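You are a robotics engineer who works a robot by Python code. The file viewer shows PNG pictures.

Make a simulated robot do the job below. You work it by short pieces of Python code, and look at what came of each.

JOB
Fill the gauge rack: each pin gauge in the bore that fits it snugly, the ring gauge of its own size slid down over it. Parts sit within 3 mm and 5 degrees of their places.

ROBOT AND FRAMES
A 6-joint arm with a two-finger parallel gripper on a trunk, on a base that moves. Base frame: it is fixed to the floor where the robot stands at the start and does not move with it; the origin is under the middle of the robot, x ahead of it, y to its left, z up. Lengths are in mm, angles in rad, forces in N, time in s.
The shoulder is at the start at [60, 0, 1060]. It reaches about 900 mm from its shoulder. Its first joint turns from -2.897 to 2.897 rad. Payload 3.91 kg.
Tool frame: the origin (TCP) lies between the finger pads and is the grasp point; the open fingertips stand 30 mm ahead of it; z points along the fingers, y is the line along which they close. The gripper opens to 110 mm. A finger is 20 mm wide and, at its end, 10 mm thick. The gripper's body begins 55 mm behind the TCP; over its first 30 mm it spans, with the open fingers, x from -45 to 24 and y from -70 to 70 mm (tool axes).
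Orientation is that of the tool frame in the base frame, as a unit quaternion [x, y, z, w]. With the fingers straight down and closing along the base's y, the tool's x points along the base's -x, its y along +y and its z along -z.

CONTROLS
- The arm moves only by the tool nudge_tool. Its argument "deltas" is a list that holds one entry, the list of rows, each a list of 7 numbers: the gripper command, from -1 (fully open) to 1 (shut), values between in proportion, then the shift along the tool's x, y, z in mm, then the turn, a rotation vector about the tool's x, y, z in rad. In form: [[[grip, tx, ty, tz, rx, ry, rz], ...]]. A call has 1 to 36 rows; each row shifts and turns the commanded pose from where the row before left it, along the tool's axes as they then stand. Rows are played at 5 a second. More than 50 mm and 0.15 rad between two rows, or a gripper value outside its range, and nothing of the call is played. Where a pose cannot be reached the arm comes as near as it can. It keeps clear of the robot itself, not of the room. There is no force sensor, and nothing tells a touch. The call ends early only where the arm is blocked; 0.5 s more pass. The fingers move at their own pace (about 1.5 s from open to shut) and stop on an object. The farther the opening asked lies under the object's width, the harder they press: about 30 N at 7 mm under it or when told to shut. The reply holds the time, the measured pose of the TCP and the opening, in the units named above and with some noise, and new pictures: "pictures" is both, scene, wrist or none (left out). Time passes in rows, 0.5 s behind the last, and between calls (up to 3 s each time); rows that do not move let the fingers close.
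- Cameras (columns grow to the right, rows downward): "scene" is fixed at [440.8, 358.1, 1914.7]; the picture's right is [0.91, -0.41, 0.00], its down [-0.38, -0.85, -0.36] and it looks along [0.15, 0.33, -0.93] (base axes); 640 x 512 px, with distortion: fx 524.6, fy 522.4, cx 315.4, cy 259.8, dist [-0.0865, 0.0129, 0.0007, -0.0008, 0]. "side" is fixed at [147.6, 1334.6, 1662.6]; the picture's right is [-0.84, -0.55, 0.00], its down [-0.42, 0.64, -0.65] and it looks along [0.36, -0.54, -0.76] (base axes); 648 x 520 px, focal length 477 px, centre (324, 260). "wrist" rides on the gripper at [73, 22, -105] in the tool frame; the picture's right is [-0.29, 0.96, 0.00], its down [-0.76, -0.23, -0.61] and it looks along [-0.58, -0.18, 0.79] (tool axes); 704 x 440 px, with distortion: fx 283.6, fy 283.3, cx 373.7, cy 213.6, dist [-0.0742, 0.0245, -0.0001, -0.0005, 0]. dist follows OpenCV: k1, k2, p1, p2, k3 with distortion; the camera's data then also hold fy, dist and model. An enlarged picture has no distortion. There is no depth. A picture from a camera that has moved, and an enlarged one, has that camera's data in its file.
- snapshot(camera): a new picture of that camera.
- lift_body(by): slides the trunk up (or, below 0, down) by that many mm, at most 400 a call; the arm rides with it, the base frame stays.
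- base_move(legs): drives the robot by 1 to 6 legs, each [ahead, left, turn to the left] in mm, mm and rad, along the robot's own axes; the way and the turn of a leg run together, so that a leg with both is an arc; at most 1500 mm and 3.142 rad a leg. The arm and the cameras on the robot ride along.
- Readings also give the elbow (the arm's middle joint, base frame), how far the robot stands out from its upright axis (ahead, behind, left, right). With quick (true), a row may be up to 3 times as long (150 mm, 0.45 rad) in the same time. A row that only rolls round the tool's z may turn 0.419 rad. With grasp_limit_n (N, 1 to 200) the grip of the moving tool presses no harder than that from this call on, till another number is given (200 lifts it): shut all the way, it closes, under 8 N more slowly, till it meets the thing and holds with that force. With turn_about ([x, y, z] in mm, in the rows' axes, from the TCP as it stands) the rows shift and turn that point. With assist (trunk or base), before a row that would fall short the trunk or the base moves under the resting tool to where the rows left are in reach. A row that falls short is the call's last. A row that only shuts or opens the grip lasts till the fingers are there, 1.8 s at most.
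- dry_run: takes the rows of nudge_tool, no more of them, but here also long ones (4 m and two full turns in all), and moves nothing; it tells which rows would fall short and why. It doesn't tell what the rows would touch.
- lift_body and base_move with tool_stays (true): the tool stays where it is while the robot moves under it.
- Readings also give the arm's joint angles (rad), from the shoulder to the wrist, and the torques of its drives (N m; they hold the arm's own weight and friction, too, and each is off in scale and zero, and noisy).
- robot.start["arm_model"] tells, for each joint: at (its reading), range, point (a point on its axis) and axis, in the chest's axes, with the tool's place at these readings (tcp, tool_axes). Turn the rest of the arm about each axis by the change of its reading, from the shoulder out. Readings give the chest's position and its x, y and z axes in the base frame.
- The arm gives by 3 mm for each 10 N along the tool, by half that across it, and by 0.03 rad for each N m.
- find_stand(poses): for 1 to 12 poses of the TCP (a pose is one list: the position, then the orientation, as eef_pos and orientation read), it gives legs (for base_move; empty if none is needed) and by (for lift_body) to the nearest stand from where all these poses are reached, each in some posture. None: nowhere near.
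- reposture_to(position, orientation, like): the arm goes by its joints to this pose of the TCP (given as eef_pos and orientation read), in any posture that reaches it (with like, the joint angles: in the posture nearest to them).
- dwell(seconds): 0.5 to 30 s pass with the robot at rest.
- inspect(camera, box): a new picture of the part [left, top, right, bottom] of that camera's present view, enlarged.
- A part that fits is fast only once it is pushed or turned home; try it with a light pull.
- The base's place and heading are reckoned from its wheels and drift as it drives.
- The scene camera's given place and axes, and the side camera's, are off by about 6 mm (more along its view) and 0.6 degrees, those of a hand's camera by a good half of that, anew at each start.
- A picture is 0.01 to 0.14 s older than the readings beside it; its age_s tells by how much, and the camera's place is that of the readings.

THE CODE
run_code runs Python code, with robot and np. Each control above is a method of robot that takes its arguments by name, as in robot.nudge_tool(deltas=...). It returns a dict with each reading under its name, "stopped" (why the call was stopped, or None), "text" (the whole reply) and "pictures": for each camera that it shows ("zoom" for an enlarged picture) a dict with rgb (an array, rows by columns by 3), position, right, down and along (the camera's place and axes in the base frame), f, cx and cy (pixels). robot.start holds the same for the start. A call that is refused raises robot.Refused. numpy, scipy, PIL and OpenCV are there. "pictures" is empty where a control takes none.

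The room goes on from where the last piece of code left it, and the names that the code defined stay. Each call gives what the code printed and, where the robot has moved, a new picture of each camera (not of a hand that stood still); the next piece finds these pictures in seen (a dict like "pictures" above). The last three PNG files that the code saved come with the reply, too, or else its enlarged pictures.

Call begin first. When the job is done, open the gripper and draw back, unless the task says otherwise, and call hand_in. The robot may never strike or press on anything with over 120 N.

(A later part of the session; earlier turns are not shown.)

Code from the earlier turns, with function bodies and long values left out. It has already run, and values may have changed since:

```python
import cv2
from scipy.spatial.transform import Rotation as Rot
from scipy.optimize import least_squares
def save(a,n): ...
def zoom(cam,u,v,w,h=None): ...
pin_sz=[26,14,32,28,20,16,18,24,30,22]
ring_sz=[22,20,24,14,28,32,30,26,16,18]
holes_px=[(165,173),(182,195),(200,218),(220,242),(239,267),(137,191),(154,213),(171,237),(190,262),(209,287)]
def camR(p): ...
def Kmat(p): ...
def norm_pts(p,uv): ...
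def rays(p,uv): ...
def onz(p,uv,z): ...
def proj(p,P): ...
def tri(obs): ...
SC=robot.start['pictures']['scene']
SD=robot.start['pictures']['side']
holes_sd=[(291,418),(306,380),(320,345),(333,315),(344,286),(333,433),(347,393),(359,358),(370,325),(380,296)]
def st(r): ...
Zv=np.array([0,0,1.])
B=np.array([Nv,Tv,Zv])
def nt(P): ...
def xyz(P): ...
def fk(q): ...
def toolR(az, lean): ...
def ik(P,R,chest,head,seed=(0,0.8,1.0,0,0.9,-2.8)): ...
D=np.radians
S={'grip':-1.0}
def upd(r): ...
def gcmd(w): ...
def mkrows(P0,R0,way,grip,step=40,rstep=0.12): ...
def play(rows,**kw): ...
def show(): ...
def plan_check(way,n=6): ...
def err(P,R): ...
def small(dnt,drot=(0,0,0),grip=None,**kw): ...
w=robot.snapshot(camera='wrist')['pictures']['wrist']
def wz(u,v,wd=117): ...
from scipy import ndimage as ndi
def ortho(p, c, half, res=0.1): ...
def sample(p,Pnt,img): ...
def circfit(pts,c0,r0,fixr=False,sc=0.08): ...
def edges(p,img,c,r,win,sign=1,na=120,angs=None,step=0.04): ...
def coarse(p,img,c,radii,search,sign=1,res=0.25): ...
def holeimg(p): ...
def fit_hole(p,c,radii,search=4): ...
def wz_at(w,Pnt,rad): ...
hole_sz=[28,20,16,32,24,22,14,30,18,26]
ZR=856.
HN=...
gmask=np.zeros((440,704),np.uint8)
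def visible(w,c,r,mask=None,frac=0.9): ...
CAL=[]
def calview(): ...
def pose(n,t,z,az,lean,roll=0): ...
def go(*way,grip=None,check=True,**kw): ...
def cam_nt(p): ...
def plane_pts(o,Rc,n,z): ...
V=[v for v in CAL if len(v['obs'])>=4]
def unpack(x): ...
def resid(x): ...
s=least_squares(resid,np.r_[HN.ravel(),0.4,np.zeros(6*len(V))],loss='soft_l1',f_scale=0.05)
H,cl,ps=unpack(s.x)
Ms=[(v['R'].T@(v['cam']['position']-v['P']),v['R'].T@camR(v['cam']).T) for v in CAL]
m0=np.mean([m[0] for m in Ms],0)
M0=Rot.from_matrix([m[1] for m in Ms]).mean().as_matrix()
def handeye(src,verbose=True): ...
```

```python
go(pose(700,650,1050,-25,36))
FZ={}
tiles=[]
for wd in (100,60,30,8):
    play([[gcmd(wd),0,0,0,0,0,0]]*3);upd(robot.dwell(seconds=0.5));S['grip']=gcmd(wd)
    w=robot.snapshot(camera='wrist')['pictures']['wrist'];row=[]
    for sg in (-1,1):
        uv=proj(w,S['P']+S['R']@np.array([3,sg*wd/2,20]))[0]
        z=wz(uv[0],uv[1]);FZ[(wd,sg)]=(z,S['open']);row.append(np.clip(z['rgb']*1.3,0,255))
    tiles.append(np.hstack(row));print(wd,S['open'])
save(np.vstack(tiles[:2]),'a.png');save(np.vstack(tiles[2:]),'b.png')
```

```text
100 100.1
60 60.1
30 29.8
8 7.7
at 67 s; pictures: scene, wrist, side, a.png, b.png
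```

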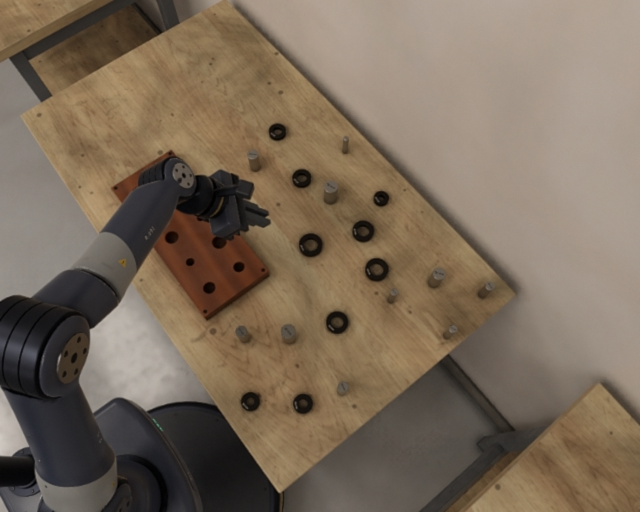

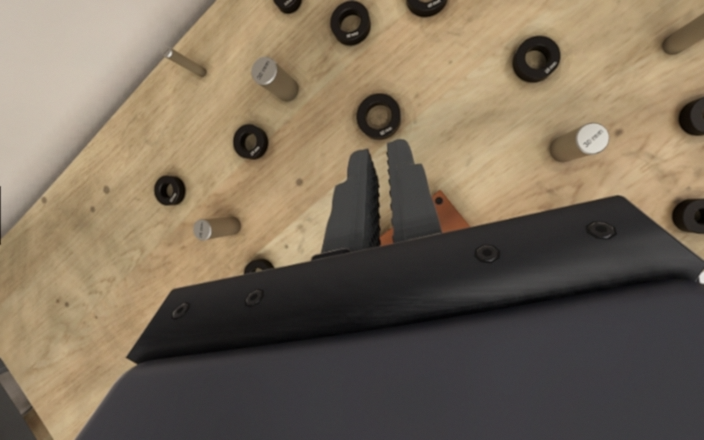

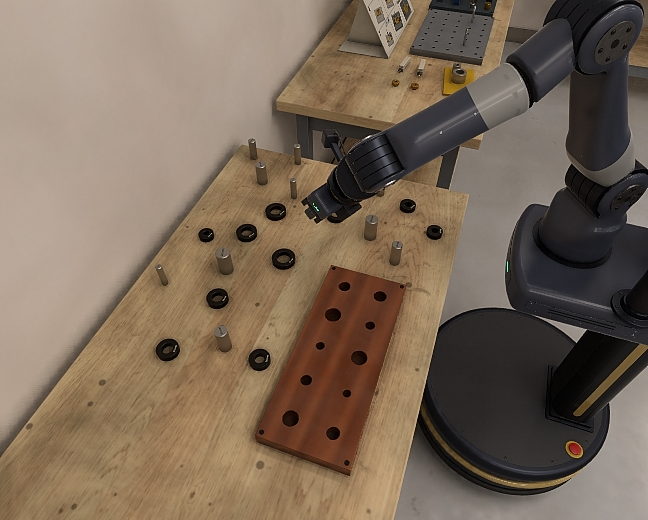

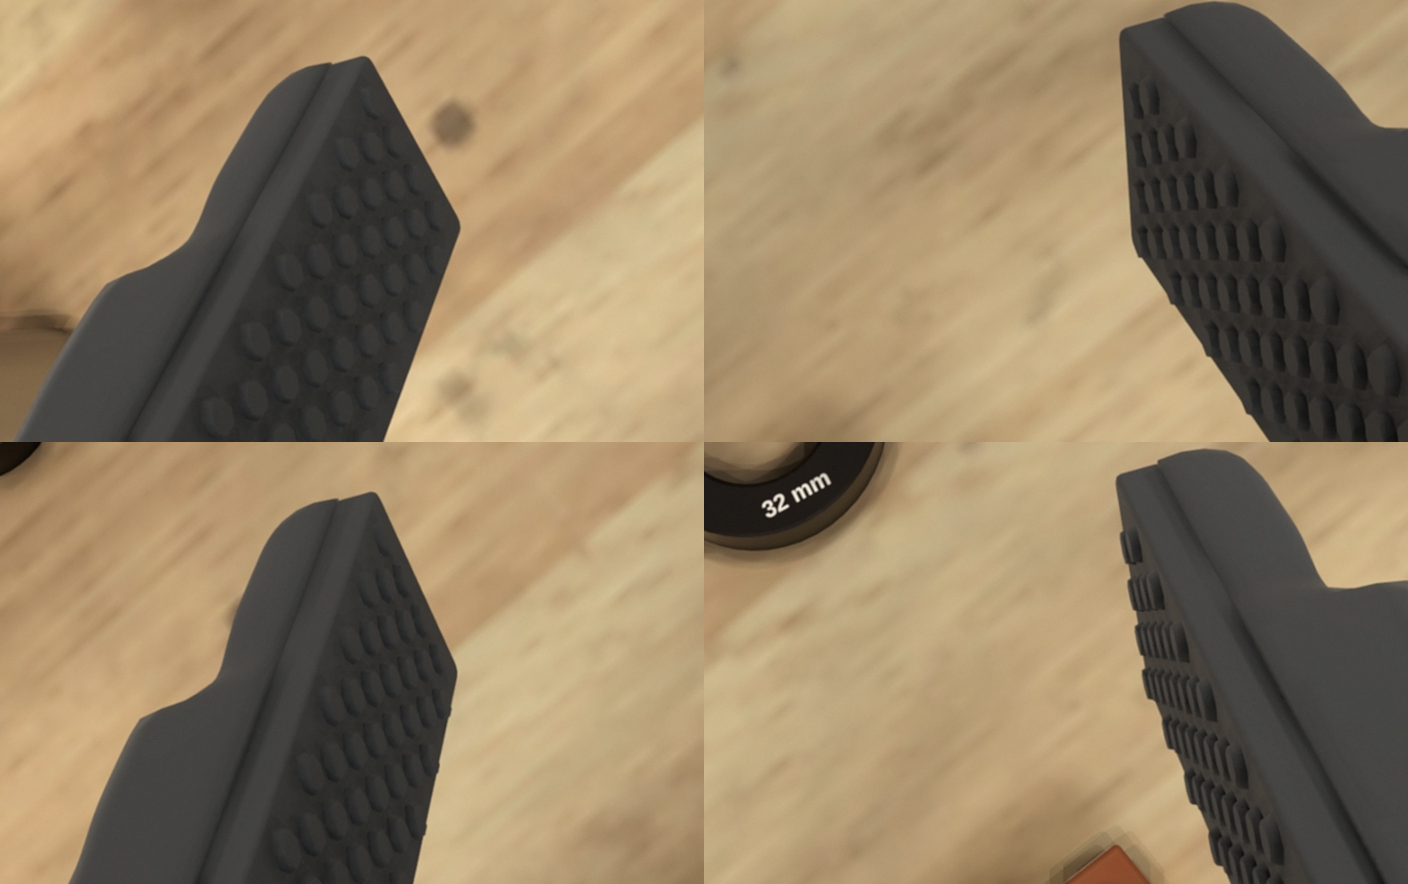

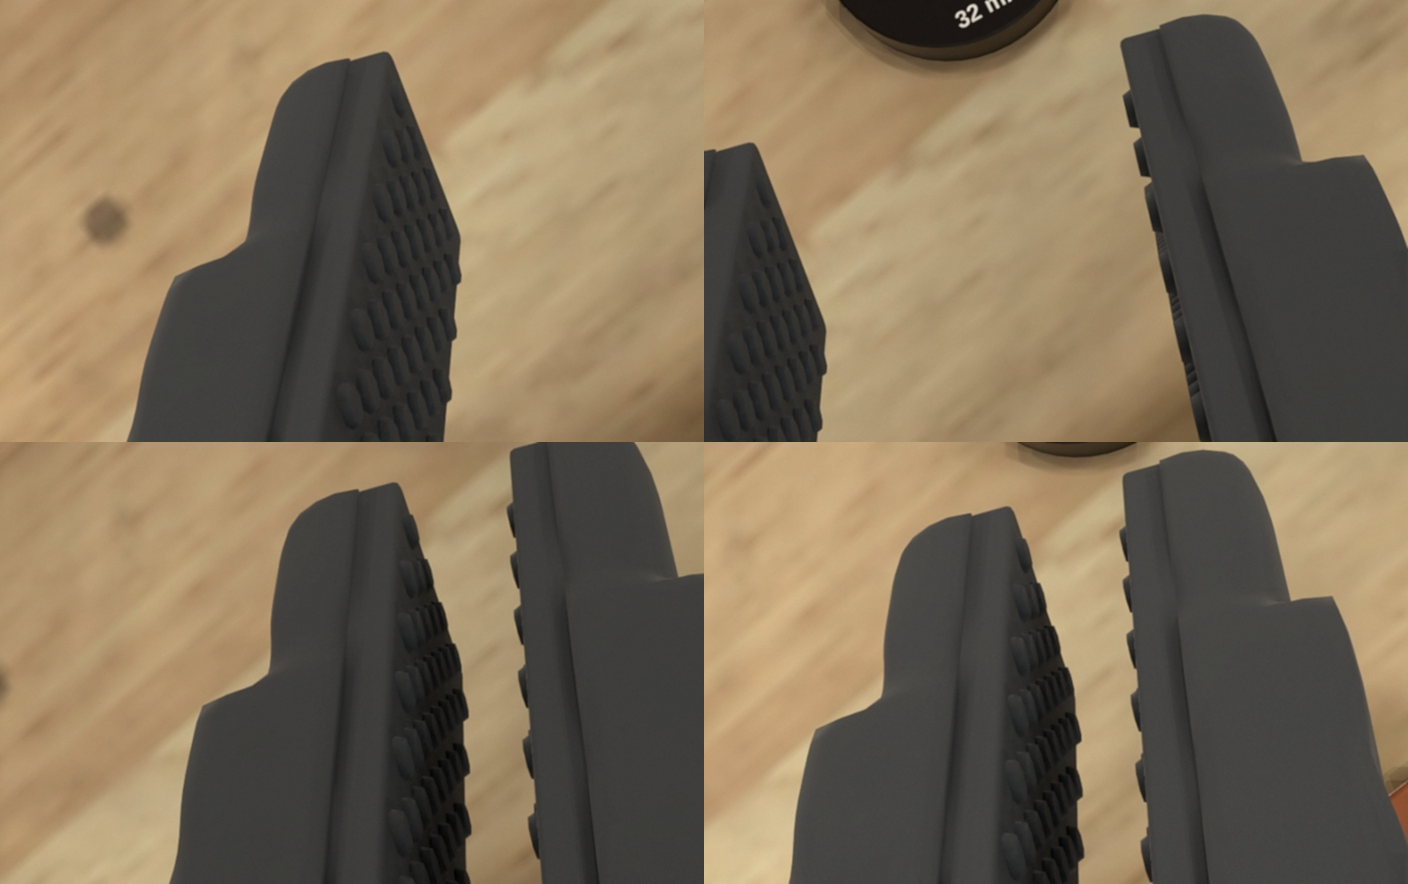

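```python
FA={(100,-1):(331,63),(100,1):(461,16),(60,-1):(339,57),(60,1):(454,19),(30,-1):(350,59),(30,1):(456,26),(8,-1):(358,48),(8,1):(456,19)}
FB={(100,-1):(368,55),(100,1):(415,29),(60,-1):(376,48),(60,1):(411,33),(30,-1):(388,50),(30,1):(416,39),(8,-1):(398,39),(8,1):(418,32)}
FC={(100,-1):(462,226),(100,1):(429,243),(60,-1):(458,229),(30,-1):(461,237)}
def fres(x,rotprior):
    m=np.array([73,22,-105.])+x[:3];M=Rot.from_rotvec(x[3:6]/200).as_matrix()@M0;out=[]
    for F,xx,e in ((FA,x[8],x[6]),(FB,x[8],x[7]),(FC,-x[8],x[7])):
        for k,uv in F.items():
            z,op=FZ[k];c=M.T@(np.array([xx,k[1]*(op/2+e),30])-m)
            out+=list((c[:2]/c[2]-norm_pts(z,uv)[0])*1700)
    return np.r_[out,(x[4]-rotprior)*2]
for rp in (0,-0.6):
    s=least_squares(fres,np.r_[np.zeros(6),3,0.5,10],args=(rp,));print(s.x,np.sqrt(np.mean(s.fun**2)))
```

```text
[-6.71 -6.1   2.75  1.15 -0.03 -0.86  4.37  0.91  9.75] 0.8481332952085688
[-6.34 -6.11  2.92  1.13 -0.59 -0.88  4.37  0.91  9.77] 0.8475554801698619
at 67 s; pictures: none, as the robot has not moved
```

```python
mN=np.array([73,22,-105.]);mT=mN+[-6.5,-6.1,2.85];MT=Rot.from_rotvec(np.array([1.14,-0.35,-0.87])/200).as_matrix()@M0
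for src in ('cam','eef'):
    rows=[]
    for v in V:
        if src=='cam':
            o,Rc=cam_nt(v['cam']);Rt=Rc@M0.T;Pt=o-Rt@mN
        else: Pt=nt(v['P']);Rt=B@v['R']
        Rv=v['Rc']@MT.T;Pv=v['o']-Rv@mT
        rows.append(np.r_[Pt-Pv,np.degrees(Rot.from_matrix(Rt@Rv.T).as_rotvec()),Pv,v['q']])
    rows=np.array(rows);print(src);print(rows);print(rows.mean(0)[:6],rows.std(0)[:6])
# FK of joint readings vs readings
for v in CAL:
    p,r=fk(v['q']);Rc=Rot.from_euler('z',S['head']).as_matrix()
    o,Rcm=cam_nt(v['cam']);Pt=o-Rcm@M0.T@mN
    print(nt(Rc@p+S['chest'])-nt(v['P']),nt(Rc@p+S['chest'])-Pt)
```

```text
cam
[[  -3.66    6.04   -5.62    0.01    0.04    0.33  561.95  803.71  934.88   -1.04    0.79    1.5    -0.88    0.72   -1.46]
 [  -3.5     5.82   -6.43   -0.01   -0.02    0.34  542.55  803.57 1026.03   -1.08    0.6     1.48   -0.73    0.88   -1.64]
 [  -2.65    5.39   -6.02   -0.06    0.01    0.34  520.24  792.91  956.19   -1.11    0.69    1.6    -0.87    0.75   -1.41]
 [  -5.08    5.1    -5.91   -0.05   -0.11    0.33  542.86  873.86  945.94   -1.15    0.87    1.28   -0.79    0.86   -1.5 ]
 [  -2.67    5.6    -6.35   -0.02    0.      0.29  538.89  734.59  945.47   -1.01    0.63    1.75   -0.99    0.64   -1.35]
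 [  -3.98    6.25   -6.44    0.05    0.06    0.41  553.21  793.48  955.45   -0.96    0.65    1.68   -0.89    0.39   -1.84]
 [  -4.3     6.47   -5.38   -0.     -0.01    0.28  552.13  815.36  955.4    -1.1     0.89    1.22   -0.69    1.18   -1.2 ]
 [  -2.37    6.9    -6.02    0.09   -0.02    0.31  621.94  793.24  956.98   -0.84    0.82    1.23   -0.29    0.9    -2.13]
 [  -3.53    5.3    -5.64    0.05    0.01    0.27  500.9   794.59  954.25   -1.23    0.73    1.69   -1.25    0.86   -0.97]]
[-3.53  5.88 -5.98  0.01 -0.    0.32] [0.82 0.56 0.36 0.05 0.04 0.04]
eef
[[  -1.5     5.61   -5.38    0.06   -0.06    0.34  561.95  803.71  934.88   -1.04    0.79    1.5    -0.88    0.72   -1.46]
 [  -1.68    7.05   -6.53   -0.02   -0.06    0.19  542.55  803.57 1026.03   -1.08    0.6     1.48   -0.73    0.88   -1.64]
 [  -1.78    5.58   -5.99   -0.04    0.      0.3   520.24  792.91  956.19   -1.11    0.69    1.6    -0.87    0.75   -1.41]
 [  -1.06    5.58   -6.04   -0.08   -0.02    0.42  542.86  873.86  945.94   -1.15    0.87    1.28   -0.79    0.86   -1.5 ]
 [  -2.14    7.17   -5.87   -0.04    0.03    0.35  538.89  734.59  945.47   -1.01    0.63    1.75   -0.99    0.64   -1.35]
 [  -1.84    5.95   -6.05    0.1     0.01    0.46  553.21  793.48  955.45   -0.96    0.65    1.68   -0.89    0.39   -1.84]
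 [  -1.29    5.44   -6.1     0.03   -0.12    0.34  552.13  815.36  955.4    -1.1     0.89    1.22   -0.69    1.18   -1.2 ]
 [  -2.49    6.39   -4.98   -0.03    0.02    0.3   621.94  793.24  956.98   -0.84    0.82    1.23   -0.29    0.9    -2.13]
 [  -2.38    5.37   -4.85    0.05    0.04    0.39  500.9   794.59  954.25   -1.23    0.73    1.69   -1.25    0.86   -0.97]]
[-1.8   6.02 -5.75  0.   -0.02  0.34] [0.45 0.65 0.53 0.06 0.05 0.08]
[ 0.73 -1.3   3.12] [ 2.88 -1.72  3.35]
[ 1.57 -2.94  4.28] [ 3.4  -1.72  4.19]
[ 1.37 -1.96  2.67] [ 2.24 -1.77  2.7 ]
[-0.26 -1.25  3.87] [ 3.76 -0.77  3.74]
[ 1.79 -2.62  2.84] [ 2.31 -1.05  3.32]
[ 1.32 -1.55  2.79] [ 3.46 -1.85  3.18]
[ 0.66 -1.87  3.03] [ 3.66 -2.89  2.31]
[ 0.63 -2.31  4.06] [ 3.62 -0.76  2.51]
[ 1.04 -1.62  2.1 ] [ 0.93 -2.14  3.14]
[ 1.8  -1.47  1.86] [ 2.95 -1.39  2.65]
at 67 s; pictures: none, as the robot has not moved
```

```python
def tool_of(p):
    Rt=camR(p).T@M0.T;return np.array(p['position'])-Rt@mN,Rt
def fixcam(p):
    Pt,Rt=tool_of(p);Rc=Rt@MT
    q=dict(p);q.update(position=Pt+Rt@mT,right=Rc[:,0],down=Rc[:,1],along=Rc[:,2],Pt=Pt,Rt=Rt);return q
def wsnap(): return fixcam(robot.snapshot(camera='wrist')['pictures']['wrist'])
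_wz=wz
def wzf(w,c,rad):
    Pw=xyz(c);a=np.linspace(0,2*np.pi,16,endpoint=False)
    uv=proj(w,xyz(np.c_[c[0]+rad*np.cos(a),c[1]+rad*np.sin(a),np.full(16,c[2])]));lo,hi=uv.min(0),uv.max(0);m=(lo+hi)/2
    z=_wz(m[0],m[1],int(min(700,max(117,(hi-lo)[0]*1.05,(hi-lo)[1]*1.68))))
    z=dict(z)
    for k in ('position','right','down','along','Pt','Rt'): z[k]=w[k]
    return z
Hc=H.mean(0);HL=H-Hc   # rack-local
RK=dict(c=np.r_[Hc+[-2.7,5.95],850.1],yaw=D(0.33))
def rot2(a): return np.array([[np.cos(a),-np.sin(a)],[np.sin(a),np.cos(a)]])
def hole(i,rk=None):
    rk=rk or RK;return np.r_[rk['c'][:2]+rot2(rk['yaw'])@HL[i],rk['c'][2]]
CL=0.42
def see_rack(w=None,ids=range(10),mask=None,search=4,verbose=False,minn=70):
    w=w or wsnap();obs={}
    for i in ids:
        c=hole(i);r=(hole_sz[i]+CL)/2
        if not visible(w,c,r+1,mask,0.8): continue
        z=wzf(w,c,r+search+1.5);f=fit_hole(z,c,r*np.array([0.98,1,1.02]),search=search)
        if f and f['n']>minn and abs(f['r']/r-1)<0.04: obs[i]=f
    if not obs: return None
    o,Rc=cam_nt(w)
    def f(x):
        rk=dict(c=x[:3],yaw=x[3]/200)
        return np.concatenate([np.linalg.norm(plane_pts(o,Rc,f['rays'],x[2])-hole(i,rk)[:2],axis=1)-(hole_sz[i]+CL)/2 for i,f in obs.items()]+[[(x[3]-RK['yaw']*200)*0.05,(x[2]-RK['c'][2])*0.02]])
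    s=least_squares(f,np.r_[RK['c'],RK['yaw']*200],loss='soft_l1',f_scale=0.1)
    rk=dict(c=s.x[:3],yaw=s.x[3]/200,ids=list(obs),rms=float(np.sqrt(np.mean(s.fun**2))),w=w,obs=obs)
    if verbose: print('rack',rk['c'],round(np.degrees(rk['yaw']),2),rk['ids'],round(rk['rms'],3))
    return rk
go(pose(560,810,930,0,36),grip=-1);play([[-1,0,0,0,0,0,0]]*2)
cum=np.zeros(3)
for d in [(0,0,0)]+[(0.5,0,0)]*4+[(-0.5,0,0)]*4+[(0,0,-2)]*5+[(0,.5,0)]*3:
    small(d);cum+=d;rk=see_rack(ids=[1,2,3,7]);Pt=nt(rk['w']['Pt'])
    tru=Pt-(rk['c']-RK['c'])
    print(cum,'true-cmd',tru-cum-[560,810,930],'eef-true',nt(S['P'])-tru,'cam-true',Pt-tru,round(rk['rms'],3))
save(np.zeros((8,8,3)),'a.png')
```

```text
[0. 0. 0.] true-cmd [-2.17 -0.18  1.27] eef-true [1.48 1.13 0.23] cam-true [-2.21 -0.6  -0.12] 0.048
[0.5 0.  0. ] true-cmd [-1.48  0.08  1.6 ] eef-true [1.47 0.27 0.3 ] cam-true [-0.28 -2.13  0.44] 0.05
[1. 0. 0.] true-cmd [-2.3   0.25  1.88] eef-true [1.43 0.29 0.32] cam-true [-0.31 -2.11  0.46] 0.048
[1.5 0.  0. ] true-cmd [-2.24 -0.16  1.16] eef-true [1.47 0.24 0.34] cam-true [-0.37 -2.12  0.48] 0.05
[2. 0. 0.] true-cmd [-1.49 -0.22  1.31] eef-true [ 1.54  1.83 -1.01] cam-true [-1.01  0.92  1.21] 0.047
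[1.5 0.  0. ] true-cmd [-1.82 -0.83  1.78] eef-true [ 0.89 -0.18  0.52] cam-true [-0.65  0.79  0.8 ] 0.039
[1. 0. 0.] true-cmd [-1.36 -0.73  1.75] eef-true [ 0.85 -0.16  0.55] cam-true [-0.6   0.79  0.83] 0.038
[0.5 0.  0. ] true-cmd [-0.89 -0.74  1.75] eef-true [ 0.79 -0.13  0.55] cam-true [-0.67  0.79  0.83] 0.037
[0. 0. 0.] true-cmd [-0.72 -0.55  2.07] eef-true [ 0.85 -0.14  0.63] cam-true [-0.7   0.82  0.9 ] 0.038
[ 0.  0. -2.] true-cmd [-1.48 -0.17  2.16] eef-true [ 0.81 -0.02  0.74] cam-true [ 0.03 -1.01  1.32] 0.037
[ 0.  0. -4.] true-cmd [-1.83 -0.08  1.94] eef-true [0.48 0.07 0.96] cam-true [-0.95  0.04  0.78] 0.051
[ 0.  0. -6.] true-cmd [-1.49 -0.26  2.05] eef-true [ 0.19  1.26 -0.45] cam-true [-0.   -0.31  1.2 ] 0.048
[ 0.  0. -8.] true-cmd [-1.55 -0.65  2.07] eef-true [ 1.8  -0.8   0.53] cam-true [-0.71  0.83  0.43] 0.04
[  0.   0. -10.] true-cmd [-1.49 -0.76  2.26] eef-true [1.13 1.01 0.54] cam-true [-1.65 -0.61  0.33] 0.04
[  0.    0.5 -10. ] true-cmd [-1.19 -0.19  2.61] eef-true [ 0.83  0.76 -0.11] cam-true [ 0.23 -0.11 -0.06] 0.047
[  0.   1. -10.] true-cmd [-1.24 -0.66  2.59] eef-true [ 0.88  0.74 -0.19] cam-true [ 0.28 -0.13 -0.14] 0.048
[  0.    1.5 -10. ] true-cmd [-1.69  0.35  1.72] eef-true [ 0.78 -0.95  1.18] cam-true [-1.23  0.28  0.25] 0.042
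at 77 s; pictures: scene, wrist, side, a.png
```

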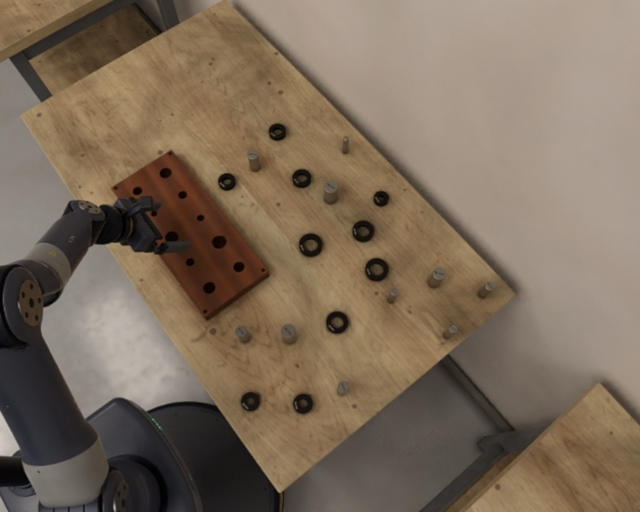

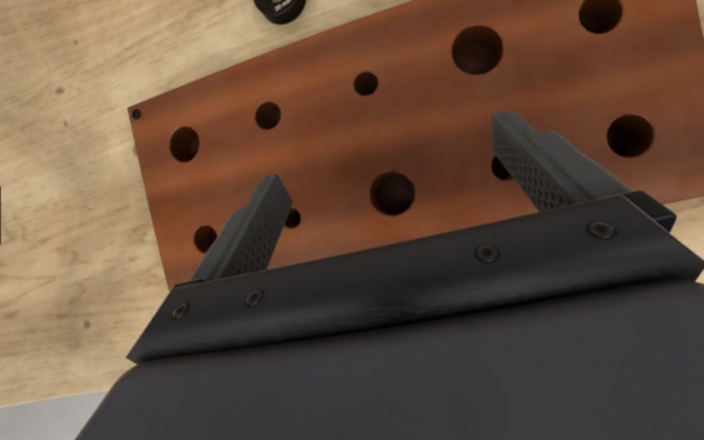

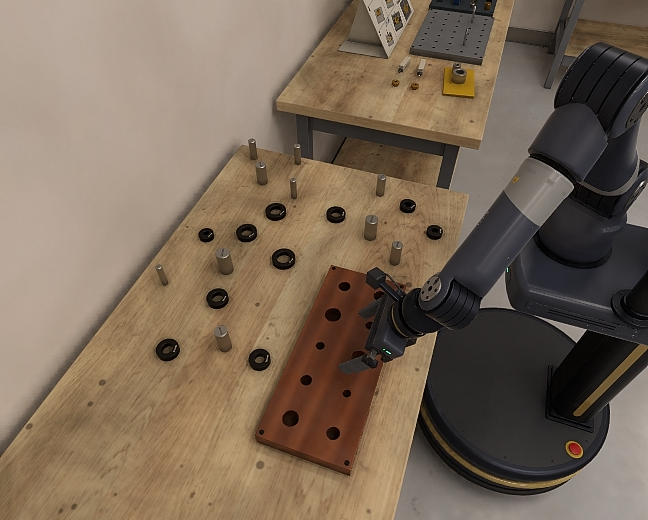

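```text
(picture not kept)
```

```python
w=wsnap();rk=see_rack(w,verbose=True)
for i in (7,3,4,9):
    c=hole(i,rk);r=(hole_sz[i]+CL)/2
    if not visible(w,c,r): continue
    z=wzf(w,c,r+3);img=ndi.gaussian_filter(z['rgb'][...,0].astype(float),1.0)
    v=(c-nt(w['position']))[:2];a0=np.arctan2(v[1],v[0]);a=a0+np.linspace(-0.5,0.5,30)
    ds=np.arange(4,40,0.25)
    Pn=np.stack([np.c_[c[0]+r*np.cos(a),c[1]+r*np.sin(a),np.full(30,c[2]-d)] for d in ds])
    prof=np.nanmean(sample(z,Pn,img),1);print(i,ds[np.argmin(np.gradient(prof))],ds[np.argmin(prof)])
G=np.array([0,0,18.])
def gpose(c,az,lean=36,G=G):
    R=toolR(D(az),D(lean));return xyz(c)-R@G,R
PIN={s:nt(p) for s,p in zip(pin_sz,[(581.6,1027.8,876),(799.3,981.3,876),(710.9,875.5,876),(830.5,591.3,876),(915.7,522.4,876),(725.8,593.9,876),(798.9,473.6,876),(404.3,646,876),(491.8,607.6,876),(545.9,461.3,876)])}
RING={s:nt(p) for s,p in zip(ring_sz,[(670.3,1098.9,833),(506,1014.6,833),(672.2,949.5,833),(818.4,822.5,833),(742.8,764.9,833),(618.9,782.4,833),(729.3,668.3,833),(597.5,594.8,833),(366.2,515.9,833),(461.3,468.5,833)])}
off=np.r_[RK['c'][:2]-nt(np.mean([tri([(SC,a),(SD,b)])[0] for a,b in zip(holes_px,holes_sd)],0))[:2],6];print(off)
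for d in (PIN,RING):
    for k in d: d[k]=d[k]+off
way=[pose(560,810,980,0,36),gpose(PIN[30]+[0,0,70],-25)]
plan_check(way,4)
```

```text
rack [599.21 815.74 850.32] 0.39 [0, 1, 2, 3, 7, 9] 0.047
7 20.0 23.5
3 19.75 20.75
9 20.0 21.25
[9.65 5.78 6.  ]
[-1.05  0.78  1.49 -0.87  0.73 -1.47] 0.0
[-1.05  0.75  1.49 -0.84  0.75 -1.5 ] 0.0
[-1.05  0.72  1.48 -0.82  0.78 -1.54] 0.0
[-1.05  0.7   1.47 -0.79  0.8  -1.57] 0.0
[-0.93  0.6   1.65 -0.86  0.74 -1.49] 0.0
[-0.78  0.53  1.8  -0.92  0.67 -1.43] 0.0
[-0.6   0.48  1.9  -0.99  0.6  -1.41] 0.0
[-0.4   0.46  1.95 -1.05  0.53 -1.43] 0.0
at 77 s; pictures: 361_zoom.png, 362_zoom.png, 363_zoom.png
```

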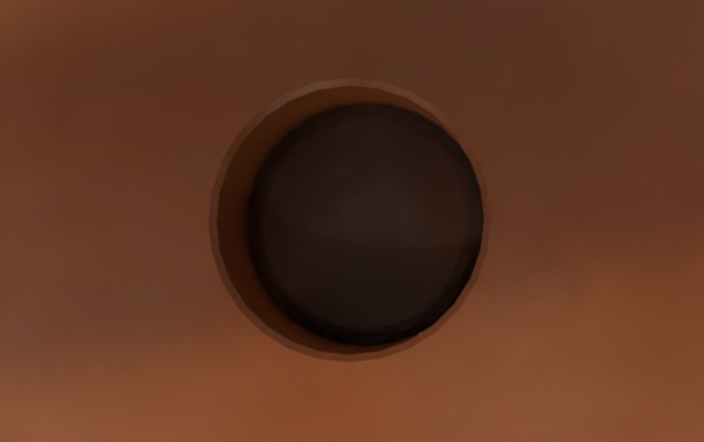

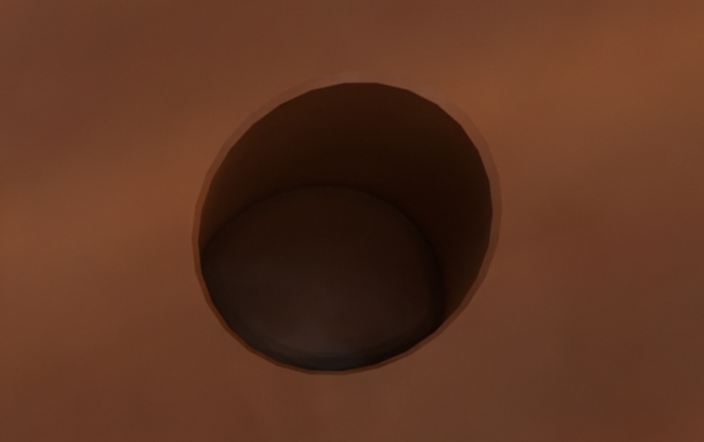

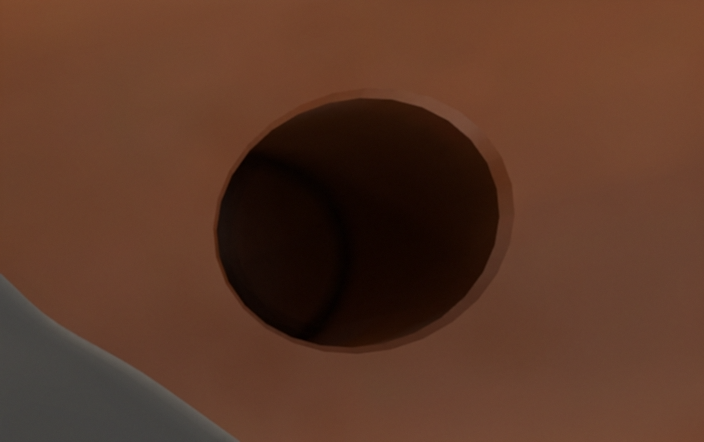

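```python
go(pose(560,810,980,0,36),gpose(PIN[30]+[0,0,70],-30));show()
upd(robot.dwell(seconds=0.5))
w=wsnap()
z30=wzf(w,PIN[30],22);save(z30['rgb'],'a.png')
z=wzf(w,RING[26],35);save(z['rgb'],'b.png')
z=wzf(w,PIN[22]-[0,0,30],35);save(z['rgb'],'c.png')
```

```text
tcp nt [622.09 483.65 965.1 ] az -30.4 lean 35.87 ytilt -0.11 q [-0.42  0.47  1.93 -1.01  0.6  -1.37] open 110.2 chest [ 143.42  401.71 1059.9 ]
at 80 s; pictures: scene, wrist, side, a.png, b.png, c.png
```

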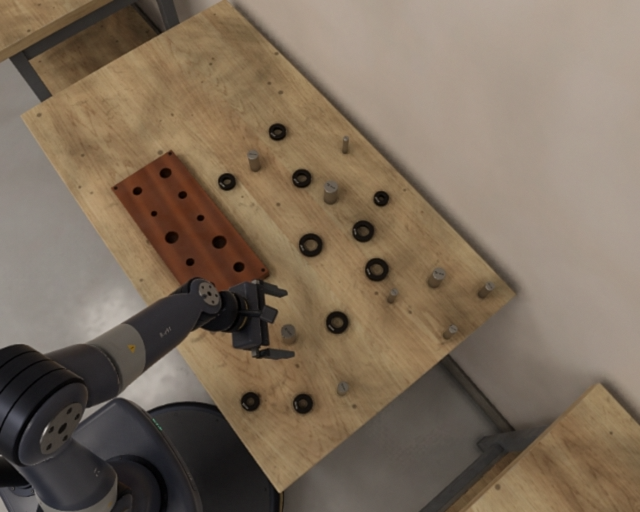

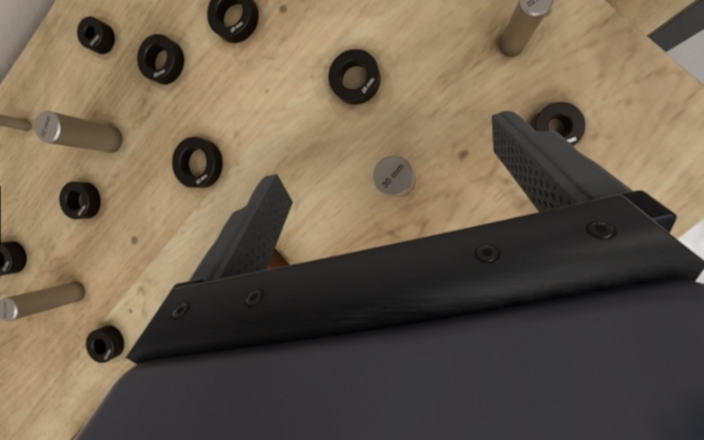

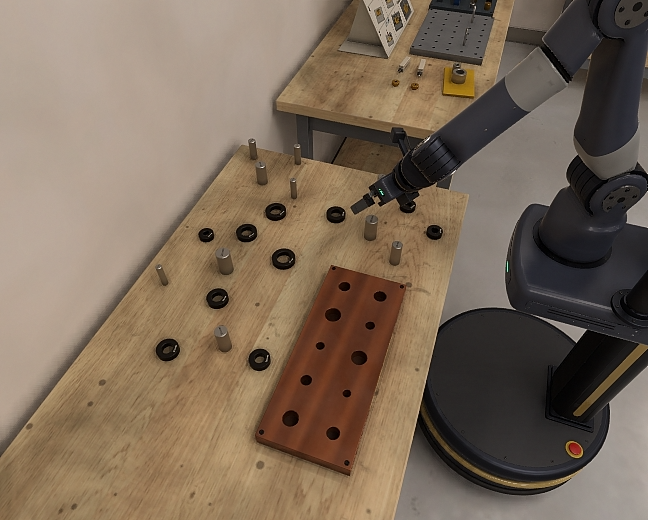

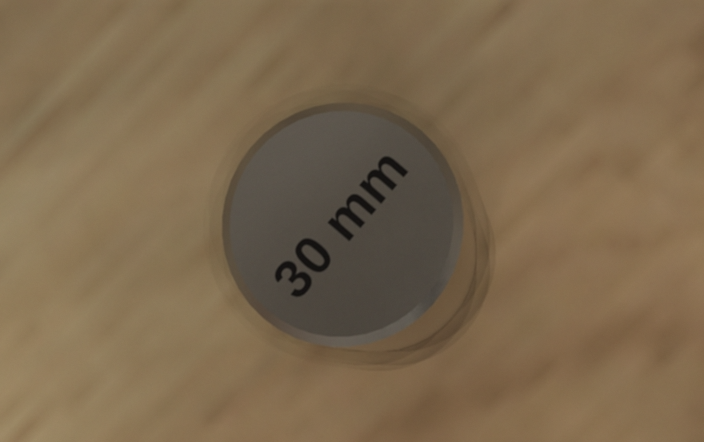

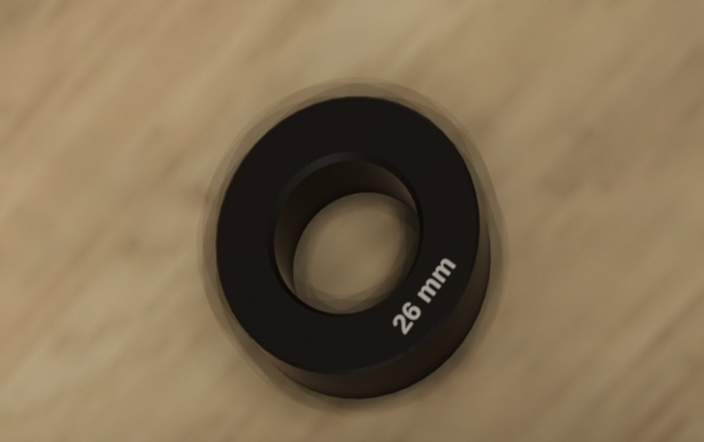

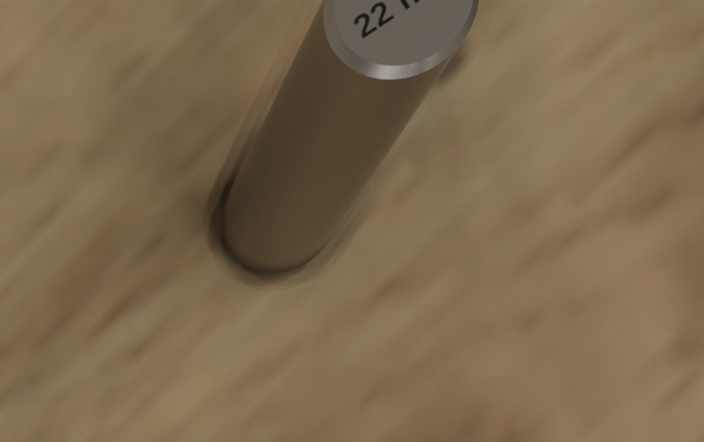

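```python
def chroma(p):
    a=ndi.gaussian_filter(p['rgb'].astype(np.float32),(1.2,1.2,0));return np.log((a[...,0]+8)/(a[...,2]+8))
def lum(p): return np.log(ndi.gaussian_filter(p['rgb'].astype(np.float32).mean(2),1.0)+10)
def fit_known(p,img,c,r,search=4,sign=1,scales=(0.94,0.96,0.98,1,1.02,1.04,1.06),angs=None,thr=0.3,wins=(0.9,0.5),docoarse=True):
    c=np.array(c,float);o=nt(p['position']);rr=r
    if docoarse: c,rr=coarse(p,img,c,r*np.array(scales),search,sign)
    for win in wins:
        pts,s,a=edges(p,img,c,rr,win,sign,na=180,angs=angs)
        k=s>thr*np.percentile(s,75);pts=pts[k];a=a[k]
        cc,rr,res=circfit(pts,c,rr,sc=0.05);c=np.r_[cc,c[2]]
    inl=np.abs(res)<0.12
    c3=o+(c-o)*r/rr
    return dict(c=c3,n=int(inl.sum()),rms=float(np.sqrt(np.mean(res[inl]**2))),pts=np.c_[pts[inl],np.full(inl.sum(),c[2])],out=np.c_[pts[~inl],np.full((~inl).sum(),c[2])],c_plane=c,r_plane=rr)
def circ(c,r,n=90):
    a=np.linspace(0,2*np.pi,n,endpoint=False);return np.c_[c[0]+r*np.cos(a),c[1]+r*np.sin(a),np.full(n,c[2])]
def draw(p,sets,gain=1.3):
    im=np.ascontiguousarray(np.clip(p['rgb'].astype(float)*gain,0,255).astype(np.uint8))
    for Pn,col in sets:
        if len(Pn)==0: continue
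        for u,v in proj(p,xyz(Pn)):
            if abs(u)<3000 and abs(v)<3000: cv2.circle(im,(int(round(u*4)),int(round(v*4))),4,col,-1,cv2.LINE_AA,2)
    return im
f=fit_known(z30,chroma(z30),PIN[30],15,search=6);print(f['c'],f['n'],f['rms'],PIN[30])
ims=[draw(z30,[(f['pts'],(0,255,0)),(f['out'],(255,0,0))])]
for sz in (32,26):
    z=wzf(w,PIN[sz]-[0,0,25],60)
    f=fit_known(z,chroma(z),PIN[sz],sz/2,search=8);print(sz,f['c'],f['n'],f['rms'],PIN[sz])
    ims.append(draw(z,[(f['pts'],(0,255,0)),(circ(f['c']-[0,0,55],sz/2,30),(255,0,0)),(circ(f['c']-[0,0,60],sz/2,30),(0,0,255))]))
z=wzf(w,RING[26],35)
f=fit_known(z,lum(z),RING[26],25,search=5);print(f['c'],f['n'],f['c_plane'],f['r_plane'])
ims.append(draw(z,[(f['pts'],(0,255,0)),(f['out'],(255,0,0))],2))
save(np.vstack([np.hstack(ims[:2]),np.hstack(ims[2:])]),'a.png')
```

```text
[635.52 476.91 872.45] 88 0.05113559828272299 [634.14 475.94 882.  ]
32 [914.35 686.86 878.12] 89 0.051494978463592224 [911.68 682.7  882.  ]
26 [824.91 868.79 877.46] 75 0.06138788717577346 [823.18 861.81 882.  ]
[740.83 437.66 821.61] 145 [732.06 439.95 839.  ] 23.371353425042763
at 80 s; pictures: a.png
```

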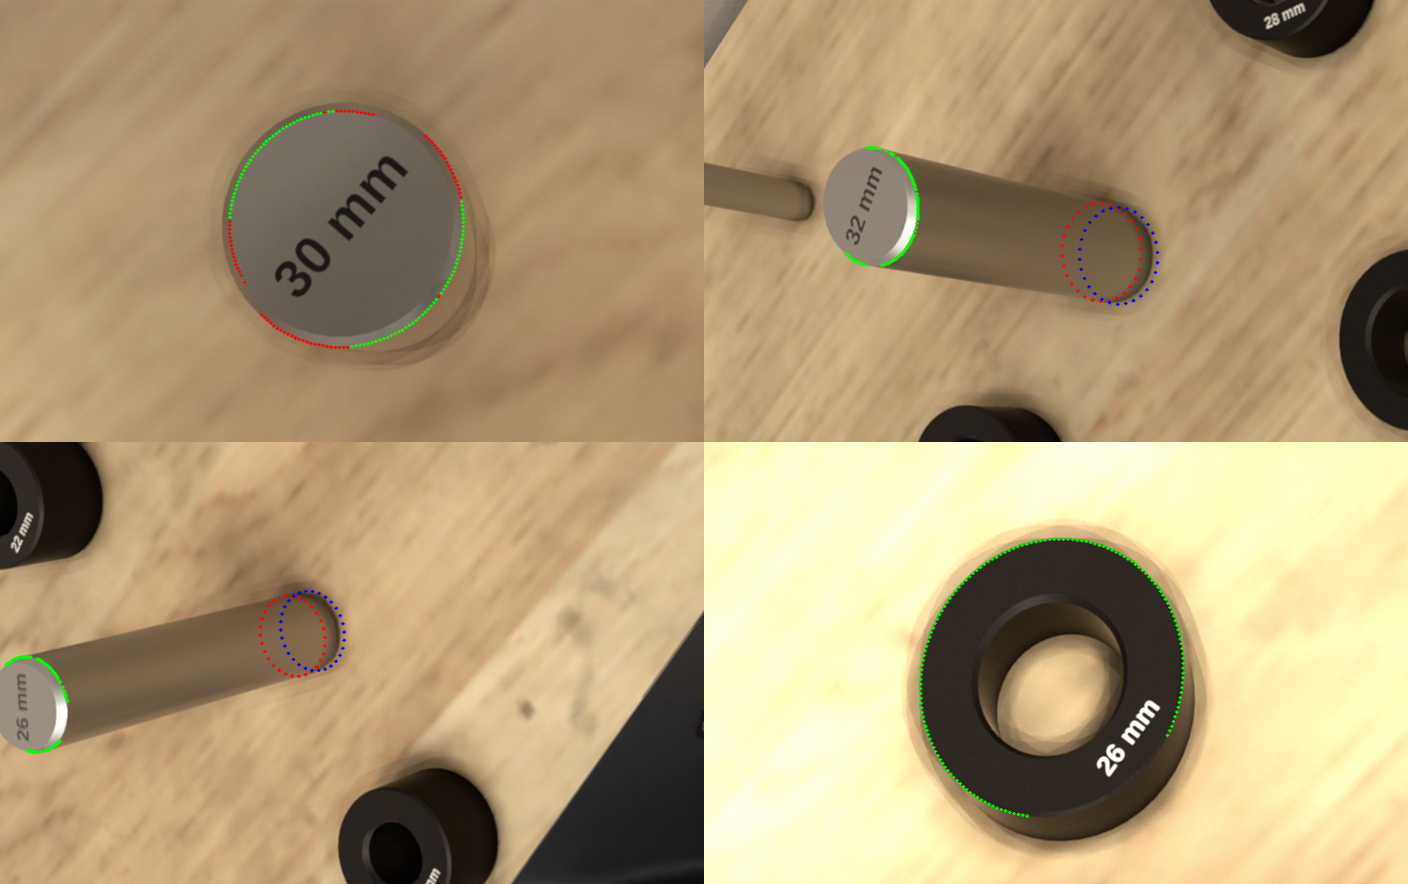

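```python
def feat(p,sig=1.0,kc=2.5):
    a=np.log(ndi.gaussian_filter(p['rgb'].astype(np.float32),(sig,sig,0))+10)
    return np.stack([a.mean(2),kc*(a[...,0]-a[...,2]),np.zeros(a.shape[:2],np.float32)],-1)
def fit_model(p,c,circles,search=4,zs=np.arange(-4,4.1,1.0),res=0.12,m0=0.15,sig=1.0,kc=2.5,zprior=None,win=0.35):
    # circles: (radius, dz, angle mask fn or None); horizontal circles round a vertical axis through c
    c=np.array(c,float);o=nt(p['position']);F=feat(p,sig,kc);z0=c[2]
    def toplane(cc,r,dz):
        k=(z0-o[2])/(cc[2]+dz-o[2]);return o[:2]+(cc[:2]-o[:2])*k,r*k
    ext=max(np.abs(toplane(c,r,dz)[0]-c[:2]).max()+toplane(c,r,dz)[1] for r,dz,_ in circles)
    half=ext*1.12+search+1
    O,g=ortho(dict(p,rgb=F),c,half,res)
    bad=np.isnan(O).any(2);O=np.nan_to_num(O);bad=ndi.binary_dilation(bad,iterations=3)
    gy,gx=np.gradient(O[...,:2],res,axis=(0,1));gy[bad]=0;gx[bad]=0
    ns=int(search/res);best=None;A=np.linspace(0,2*np.pi,60,endpoint=False)
    Jyy=ndi.gaussian_filter((gy*gy).sum(2),0.7);Jxx=ndi.gaussian_filter((gx*gx).sum(2),0.7);Jxy=ndi.gaussian_filter((gx*gy).sum(2),0.7)
    for dzs in zs:
        cc=o+(c-o)*(c[2]+dzs-o[2])/(c[2]-o[2]);acc=np.zeros((2*ns+1,2*ns+1))
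        for r,dz,fn in circles:
            pc,pr=toplane(cc,r,dz)
            for a in (A if fn is None else A[fn(A)]):
                ca,sa=np.cos(a),np.sin(a)
                i=int(round((pc[0]-c[0]+pr*ca-g[0])/res));j=int(round((pc[1]-c[1]+pr*sa-g[0])/res));sl=np.s_[i-ns:i+ns+1,j-ns:j+ns+1]
                m=np.sqrt(np.maximum(Jyy[sl]*ca*ca+Jxx[sl]*sa*sa+2*Jxy[sl]*ca*sa,0));mt=np.sqrt(np.maximum(Jyy[sl]*sa*sa+Jxx[sl]*ca*ca-2*Jxy[sl]*ca*sa,0))
                m=np.maximum(m-mt,0);acc+=m/(m+m0)
        k=np.unravel_index(acc.argmax(),acc.shape)
        if best is None or acc[k]>best[0]:
            best=(acc[k],cc+np.r_[(np.array(k)-ns)*res*(cc[2]-o[2])/(z0-o[2]),0])
    cc=best[1];A=np.linspace(0,2*np.pi,150,endpoint=False)
    for it in range(2):
        E=[]
        for r,dz,fn in circles:
            a=A if fn is None else A[fn(A)];pc,pr=toplane(cc,r,dz);rr=pr+np.arange(-win-0.12,win+0.121,0.03)
            Pn=np.stack([pc[0]+np.cos(a)[:,None]*rr,pc[1]+np.sin(a)[:,None]*rr,np.full((len(a),len(rr)),z0)],-1)
            m=np.sqrt(sum(ndi.gaussian_filter1d(sample(p,Pn,F[...,k]),1.5,axis=1,order=1,mode='nearest')**2 for k in range(2)))/0.03
            ok=~np.isnan(m).any(1);m=np.nan_to_num(m);k=m.argmax(1);mk=m[np.arange(len(a)),k]
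            ok&=(k>3)&(k<len(rr)-4)&(mk>m0*0.5)
            E.append(Pn[np.arange(len(a)),k][ok])
        def f(x):
            out=[]
            for (r,dz,fn),e in zip(circles,E):
                pc,pr=toplane(x,r,dz);out.append(np.linalg.norm(e[:,:2]-pc,axis=1)-pr)
            return out
        def ff(x): return np.concatenate(f(x)+([[(x[2]-zprior[0])*zprior[1]]] if zprior else []))
        cc=least_squares(ff,cc,loss='cauchy',f_scale=0.06).x
    rs=f(cc);inl=[np.abs(r)<0.12 for r in rs]
    return dict(c=cc,n=[int(i.sum()) for i in inl],bias=[round(float(np.median(r)),3) if len(r) else 0 for r in rs],score=best[0],pts=np.vstack([e[i] for e,i in zip(E,inl)]),out=np.vstack([e[~i] for e,i in zip(E,inl)]),p=p)
def fshow(f,gain=1.3): return draw(f['p'],[(f['pts'],(0,255,0)),(f['out'],(255,0,0))],gain)
for ch in (0.8,1.0,1.2):
    f=fit_model(z30,PIN[30],[(15-ch,0,None),(15,-ch,None)],search=5);print(ch,f['c'],f['n'],f['bias'],f['score'])
f=fit_model(z30,PIN[30],[(14,0,None),(15,-1,None)],search=5)
save(fshow(f),'a.png')
```

```text
0.8 [635.21 476.85 879.24] [0, 150] [-0.287, 0.013] 83.64921201236282
1.0 [635.49 476.85 878.09] [143, 88] [-0.055, 0.095] 92.63458985207437
1.2 [635.19 476.83 879.99] [148, 150] [0.012, -0.019] 94.02779068344314
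at 80 s; pictures: a.png
```

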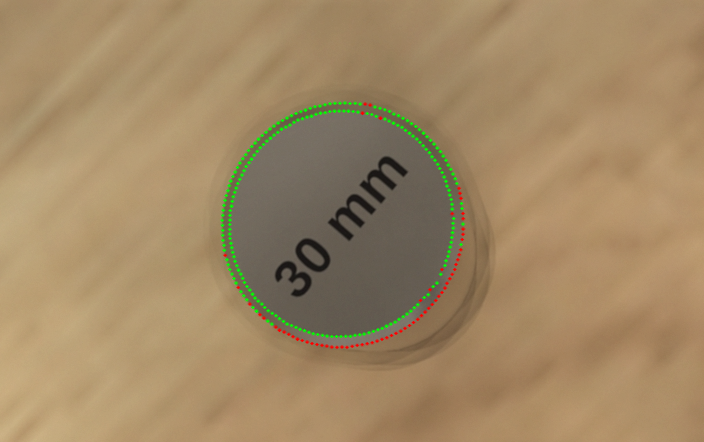

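```python
CH=1.2;ZT=820.;LP=60.
def pin_model(sz): return [(sz/2-CH,0,None),(sz/2,-CH,None)]
def see_pin(sz,c,w=None,search=5,zs=np.arange(-4,4.1,1.0),**kw):
    w=w or wsnap();z=wzf(w,c,sz/2+search+1)
    return fit_model(z,c,pin_model(sz),search=search,zs=zs,**kw)
def rel(dnt,drot=(0,0,0),grip=None,step=40,about=None,**kw):
    g=S['grip'] if grip is None else grip;S['grip']=g
    R=S['R'];P=S['P'];dR=Rot.from_rotvec(xyz(drot)).as_matrix()
    P1=P+xyz(dnt)
    if about is not None: P1=P1+R@about-dR@R@about
    return play(mkrows(P,R,[(P1,dR@R)],g,step=step),**kw)
def grip(wd,n=2,**kw):
    S['grip']=1.0 if wd is None else gcmd(wd);return play([[S['grip'],0,0,0,0,0,0]]*n,**kw)
def roterr(w,R): return nt(Rot.from_matrix(R@w['Rt'].T).as_rotvec())
def intool(w,c): return w['Rt'].T@(xyz(c)-w['Pt'])
def settle(t=0.5): upd(robot.dwell(seconds=t))
def gerr(w,c,G=G): return c-nt(w['Pt']+w['Rt']@G)
sz=30;Rw=toolR(D(-30),D(36))
grip(sz+26)
f=see_pin(sz,np.r_[635.2,476.8,880]);w=f['p'];e=gerr(w,f['c']);print(f['c'],f['n'],e,np.degrees(roterr(w,Rw)))
rel(e+[0,0,22],roterr(w,Rw),about=G,step=25);settle()
f=see_pin(sz,f['c']);w=f['p'];e=gerr(w,f['c']);print(f['c'],f['n'],e,np.degrees(roterr(w,Rw)))
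rel(e+[0,0,-10],step=12);settle()
f=see_pin(sz,f['c']);w=f['p'];e=gerr(w,f['c']);print(f['c'],f['n'],e,np.degrees(roterr(w,Rw)),intool(w,f['c']))
save(fshow(f),'a.png');show()
z=zoom('side',371,215,100);save(z['rgb'],'b.png')
```

```text
[635.1  476.13 879.07] [146, 150] [  6.21  -1.22 -72.31] [0.01 0.01 0.43]
[635.52 476.05 878.95] [150, 150] [ -1.89   0.53 -21.24] [ 0.1   0.05 -0.09]
[635.11 476.82 879.18] [149, 143] [0.52 0.33 9.87] [-0.07  0.01 -0.02] [ 6.03 -0.56 10.18]
tcp nt [627.72 482.24 884.2 ] az -29.9 lean 36.00 ytilt 0.05 q [-0.41  0.69  1.94 -1.39  0.5  -0.95] open 56.5 chest [ 143.64  401.76 1059.9 ]
at 84 s; pictures: scene, wrist, side, a.png, b.png
```

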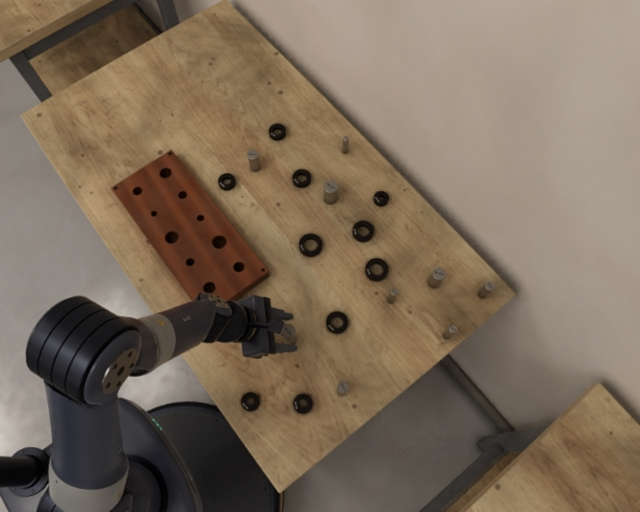

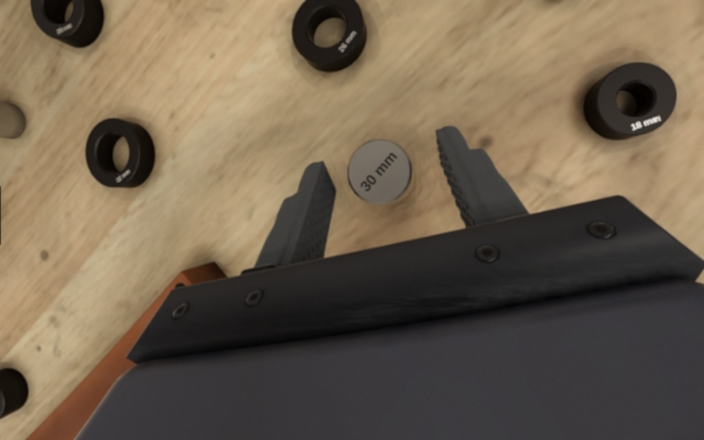

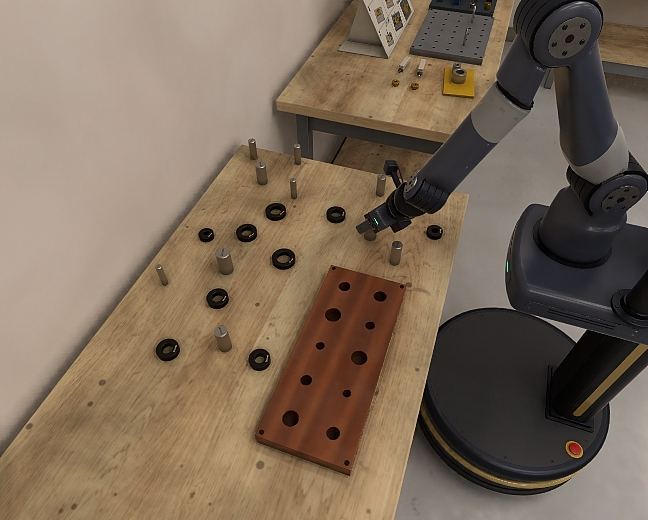

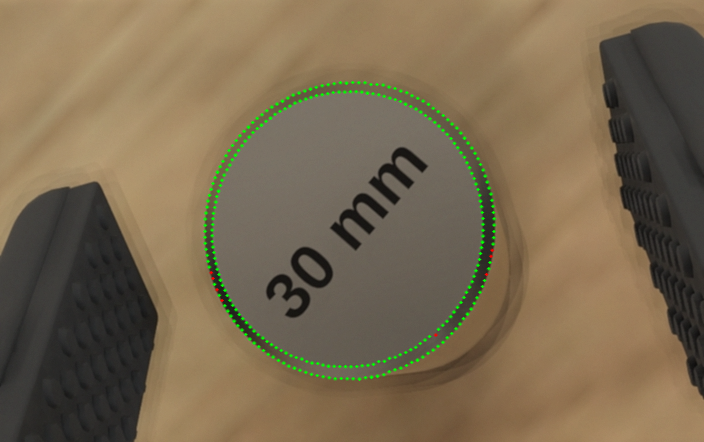

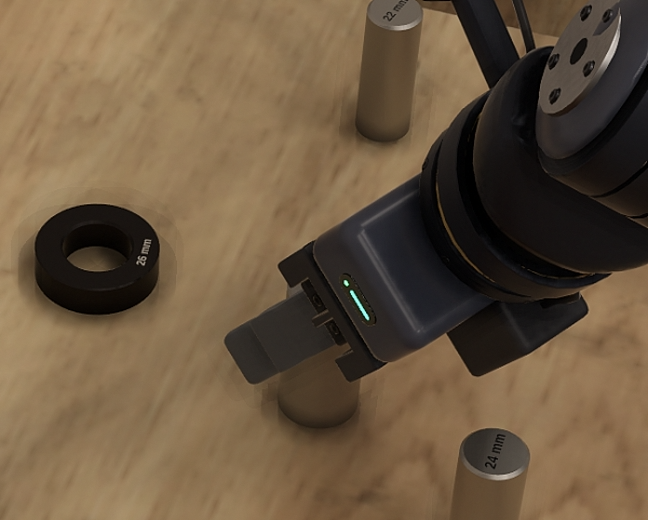

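```python
rel([e[0],e[1],0]);grip(sz+4);settle()
f=see_pin(sz,f['c']);w=f['p'];print(f['n'],intool(w,f['c']),S['open'],S['tau']);axis_t=w['Rt'].T@Zv
grip(None,3);settle()
f=see_pin(sz,f['c']);w=f['p'];pt=intool(w,f['c']);print(f['n'],pt,S['open'],S['tau'],np.degrees(roterr(w,Rw)));ims=[fshow(f)]
def held(pt,w): return nt(w['Pt']+w['Rt']@pt)
rel([0,0,10],step=5);settle();w=wsnap()
f=see_pin(sz,held(pt,w),w,search=3);pt=intool(w,f['c']);print(f['n'],pt,S['open'],S['tau'],np.degrees(roterr(w,Rw)))
rel([0,0,90],step=25);settle();w=wsnap()
f=see_pin(sz,held(pt,w),w,search=3);pt=intool(w,f['c']);print(f['n'],pt,S['open'],S['tau'],np.degrees(roterr(w,Rw)));ims.append(fshow(f))
save(np.hstack(ims),'a.png')
```

```text
[145, 138] [5.08 0.17 9.43] 34.6 [ -0.65 -14.5   -1.76  -0.32   0.44  -0.01]
[147, 129] [5.41 0.02 9.07] 29.5 [ -0.68 -14.56  -1.68  -0.33   0.39  -0.04] [0.23 0.   0.03]
[143, 133] [5.37 0.01 9.13] 29.5 [ -0.69 -15.5   -2.41  -0.47   0.62  -0.01] [ 0.15 -0.08 -0.07]
[143, 124] [ 5.35 -0.01  9.22] 29.5 [ -0.42 -13.15  -3.87  -0.64   0.09   0.  ] [ 0.15 -0.08 -0.06]
at 91 s; pictures: scene, wrist, side, a.png
```

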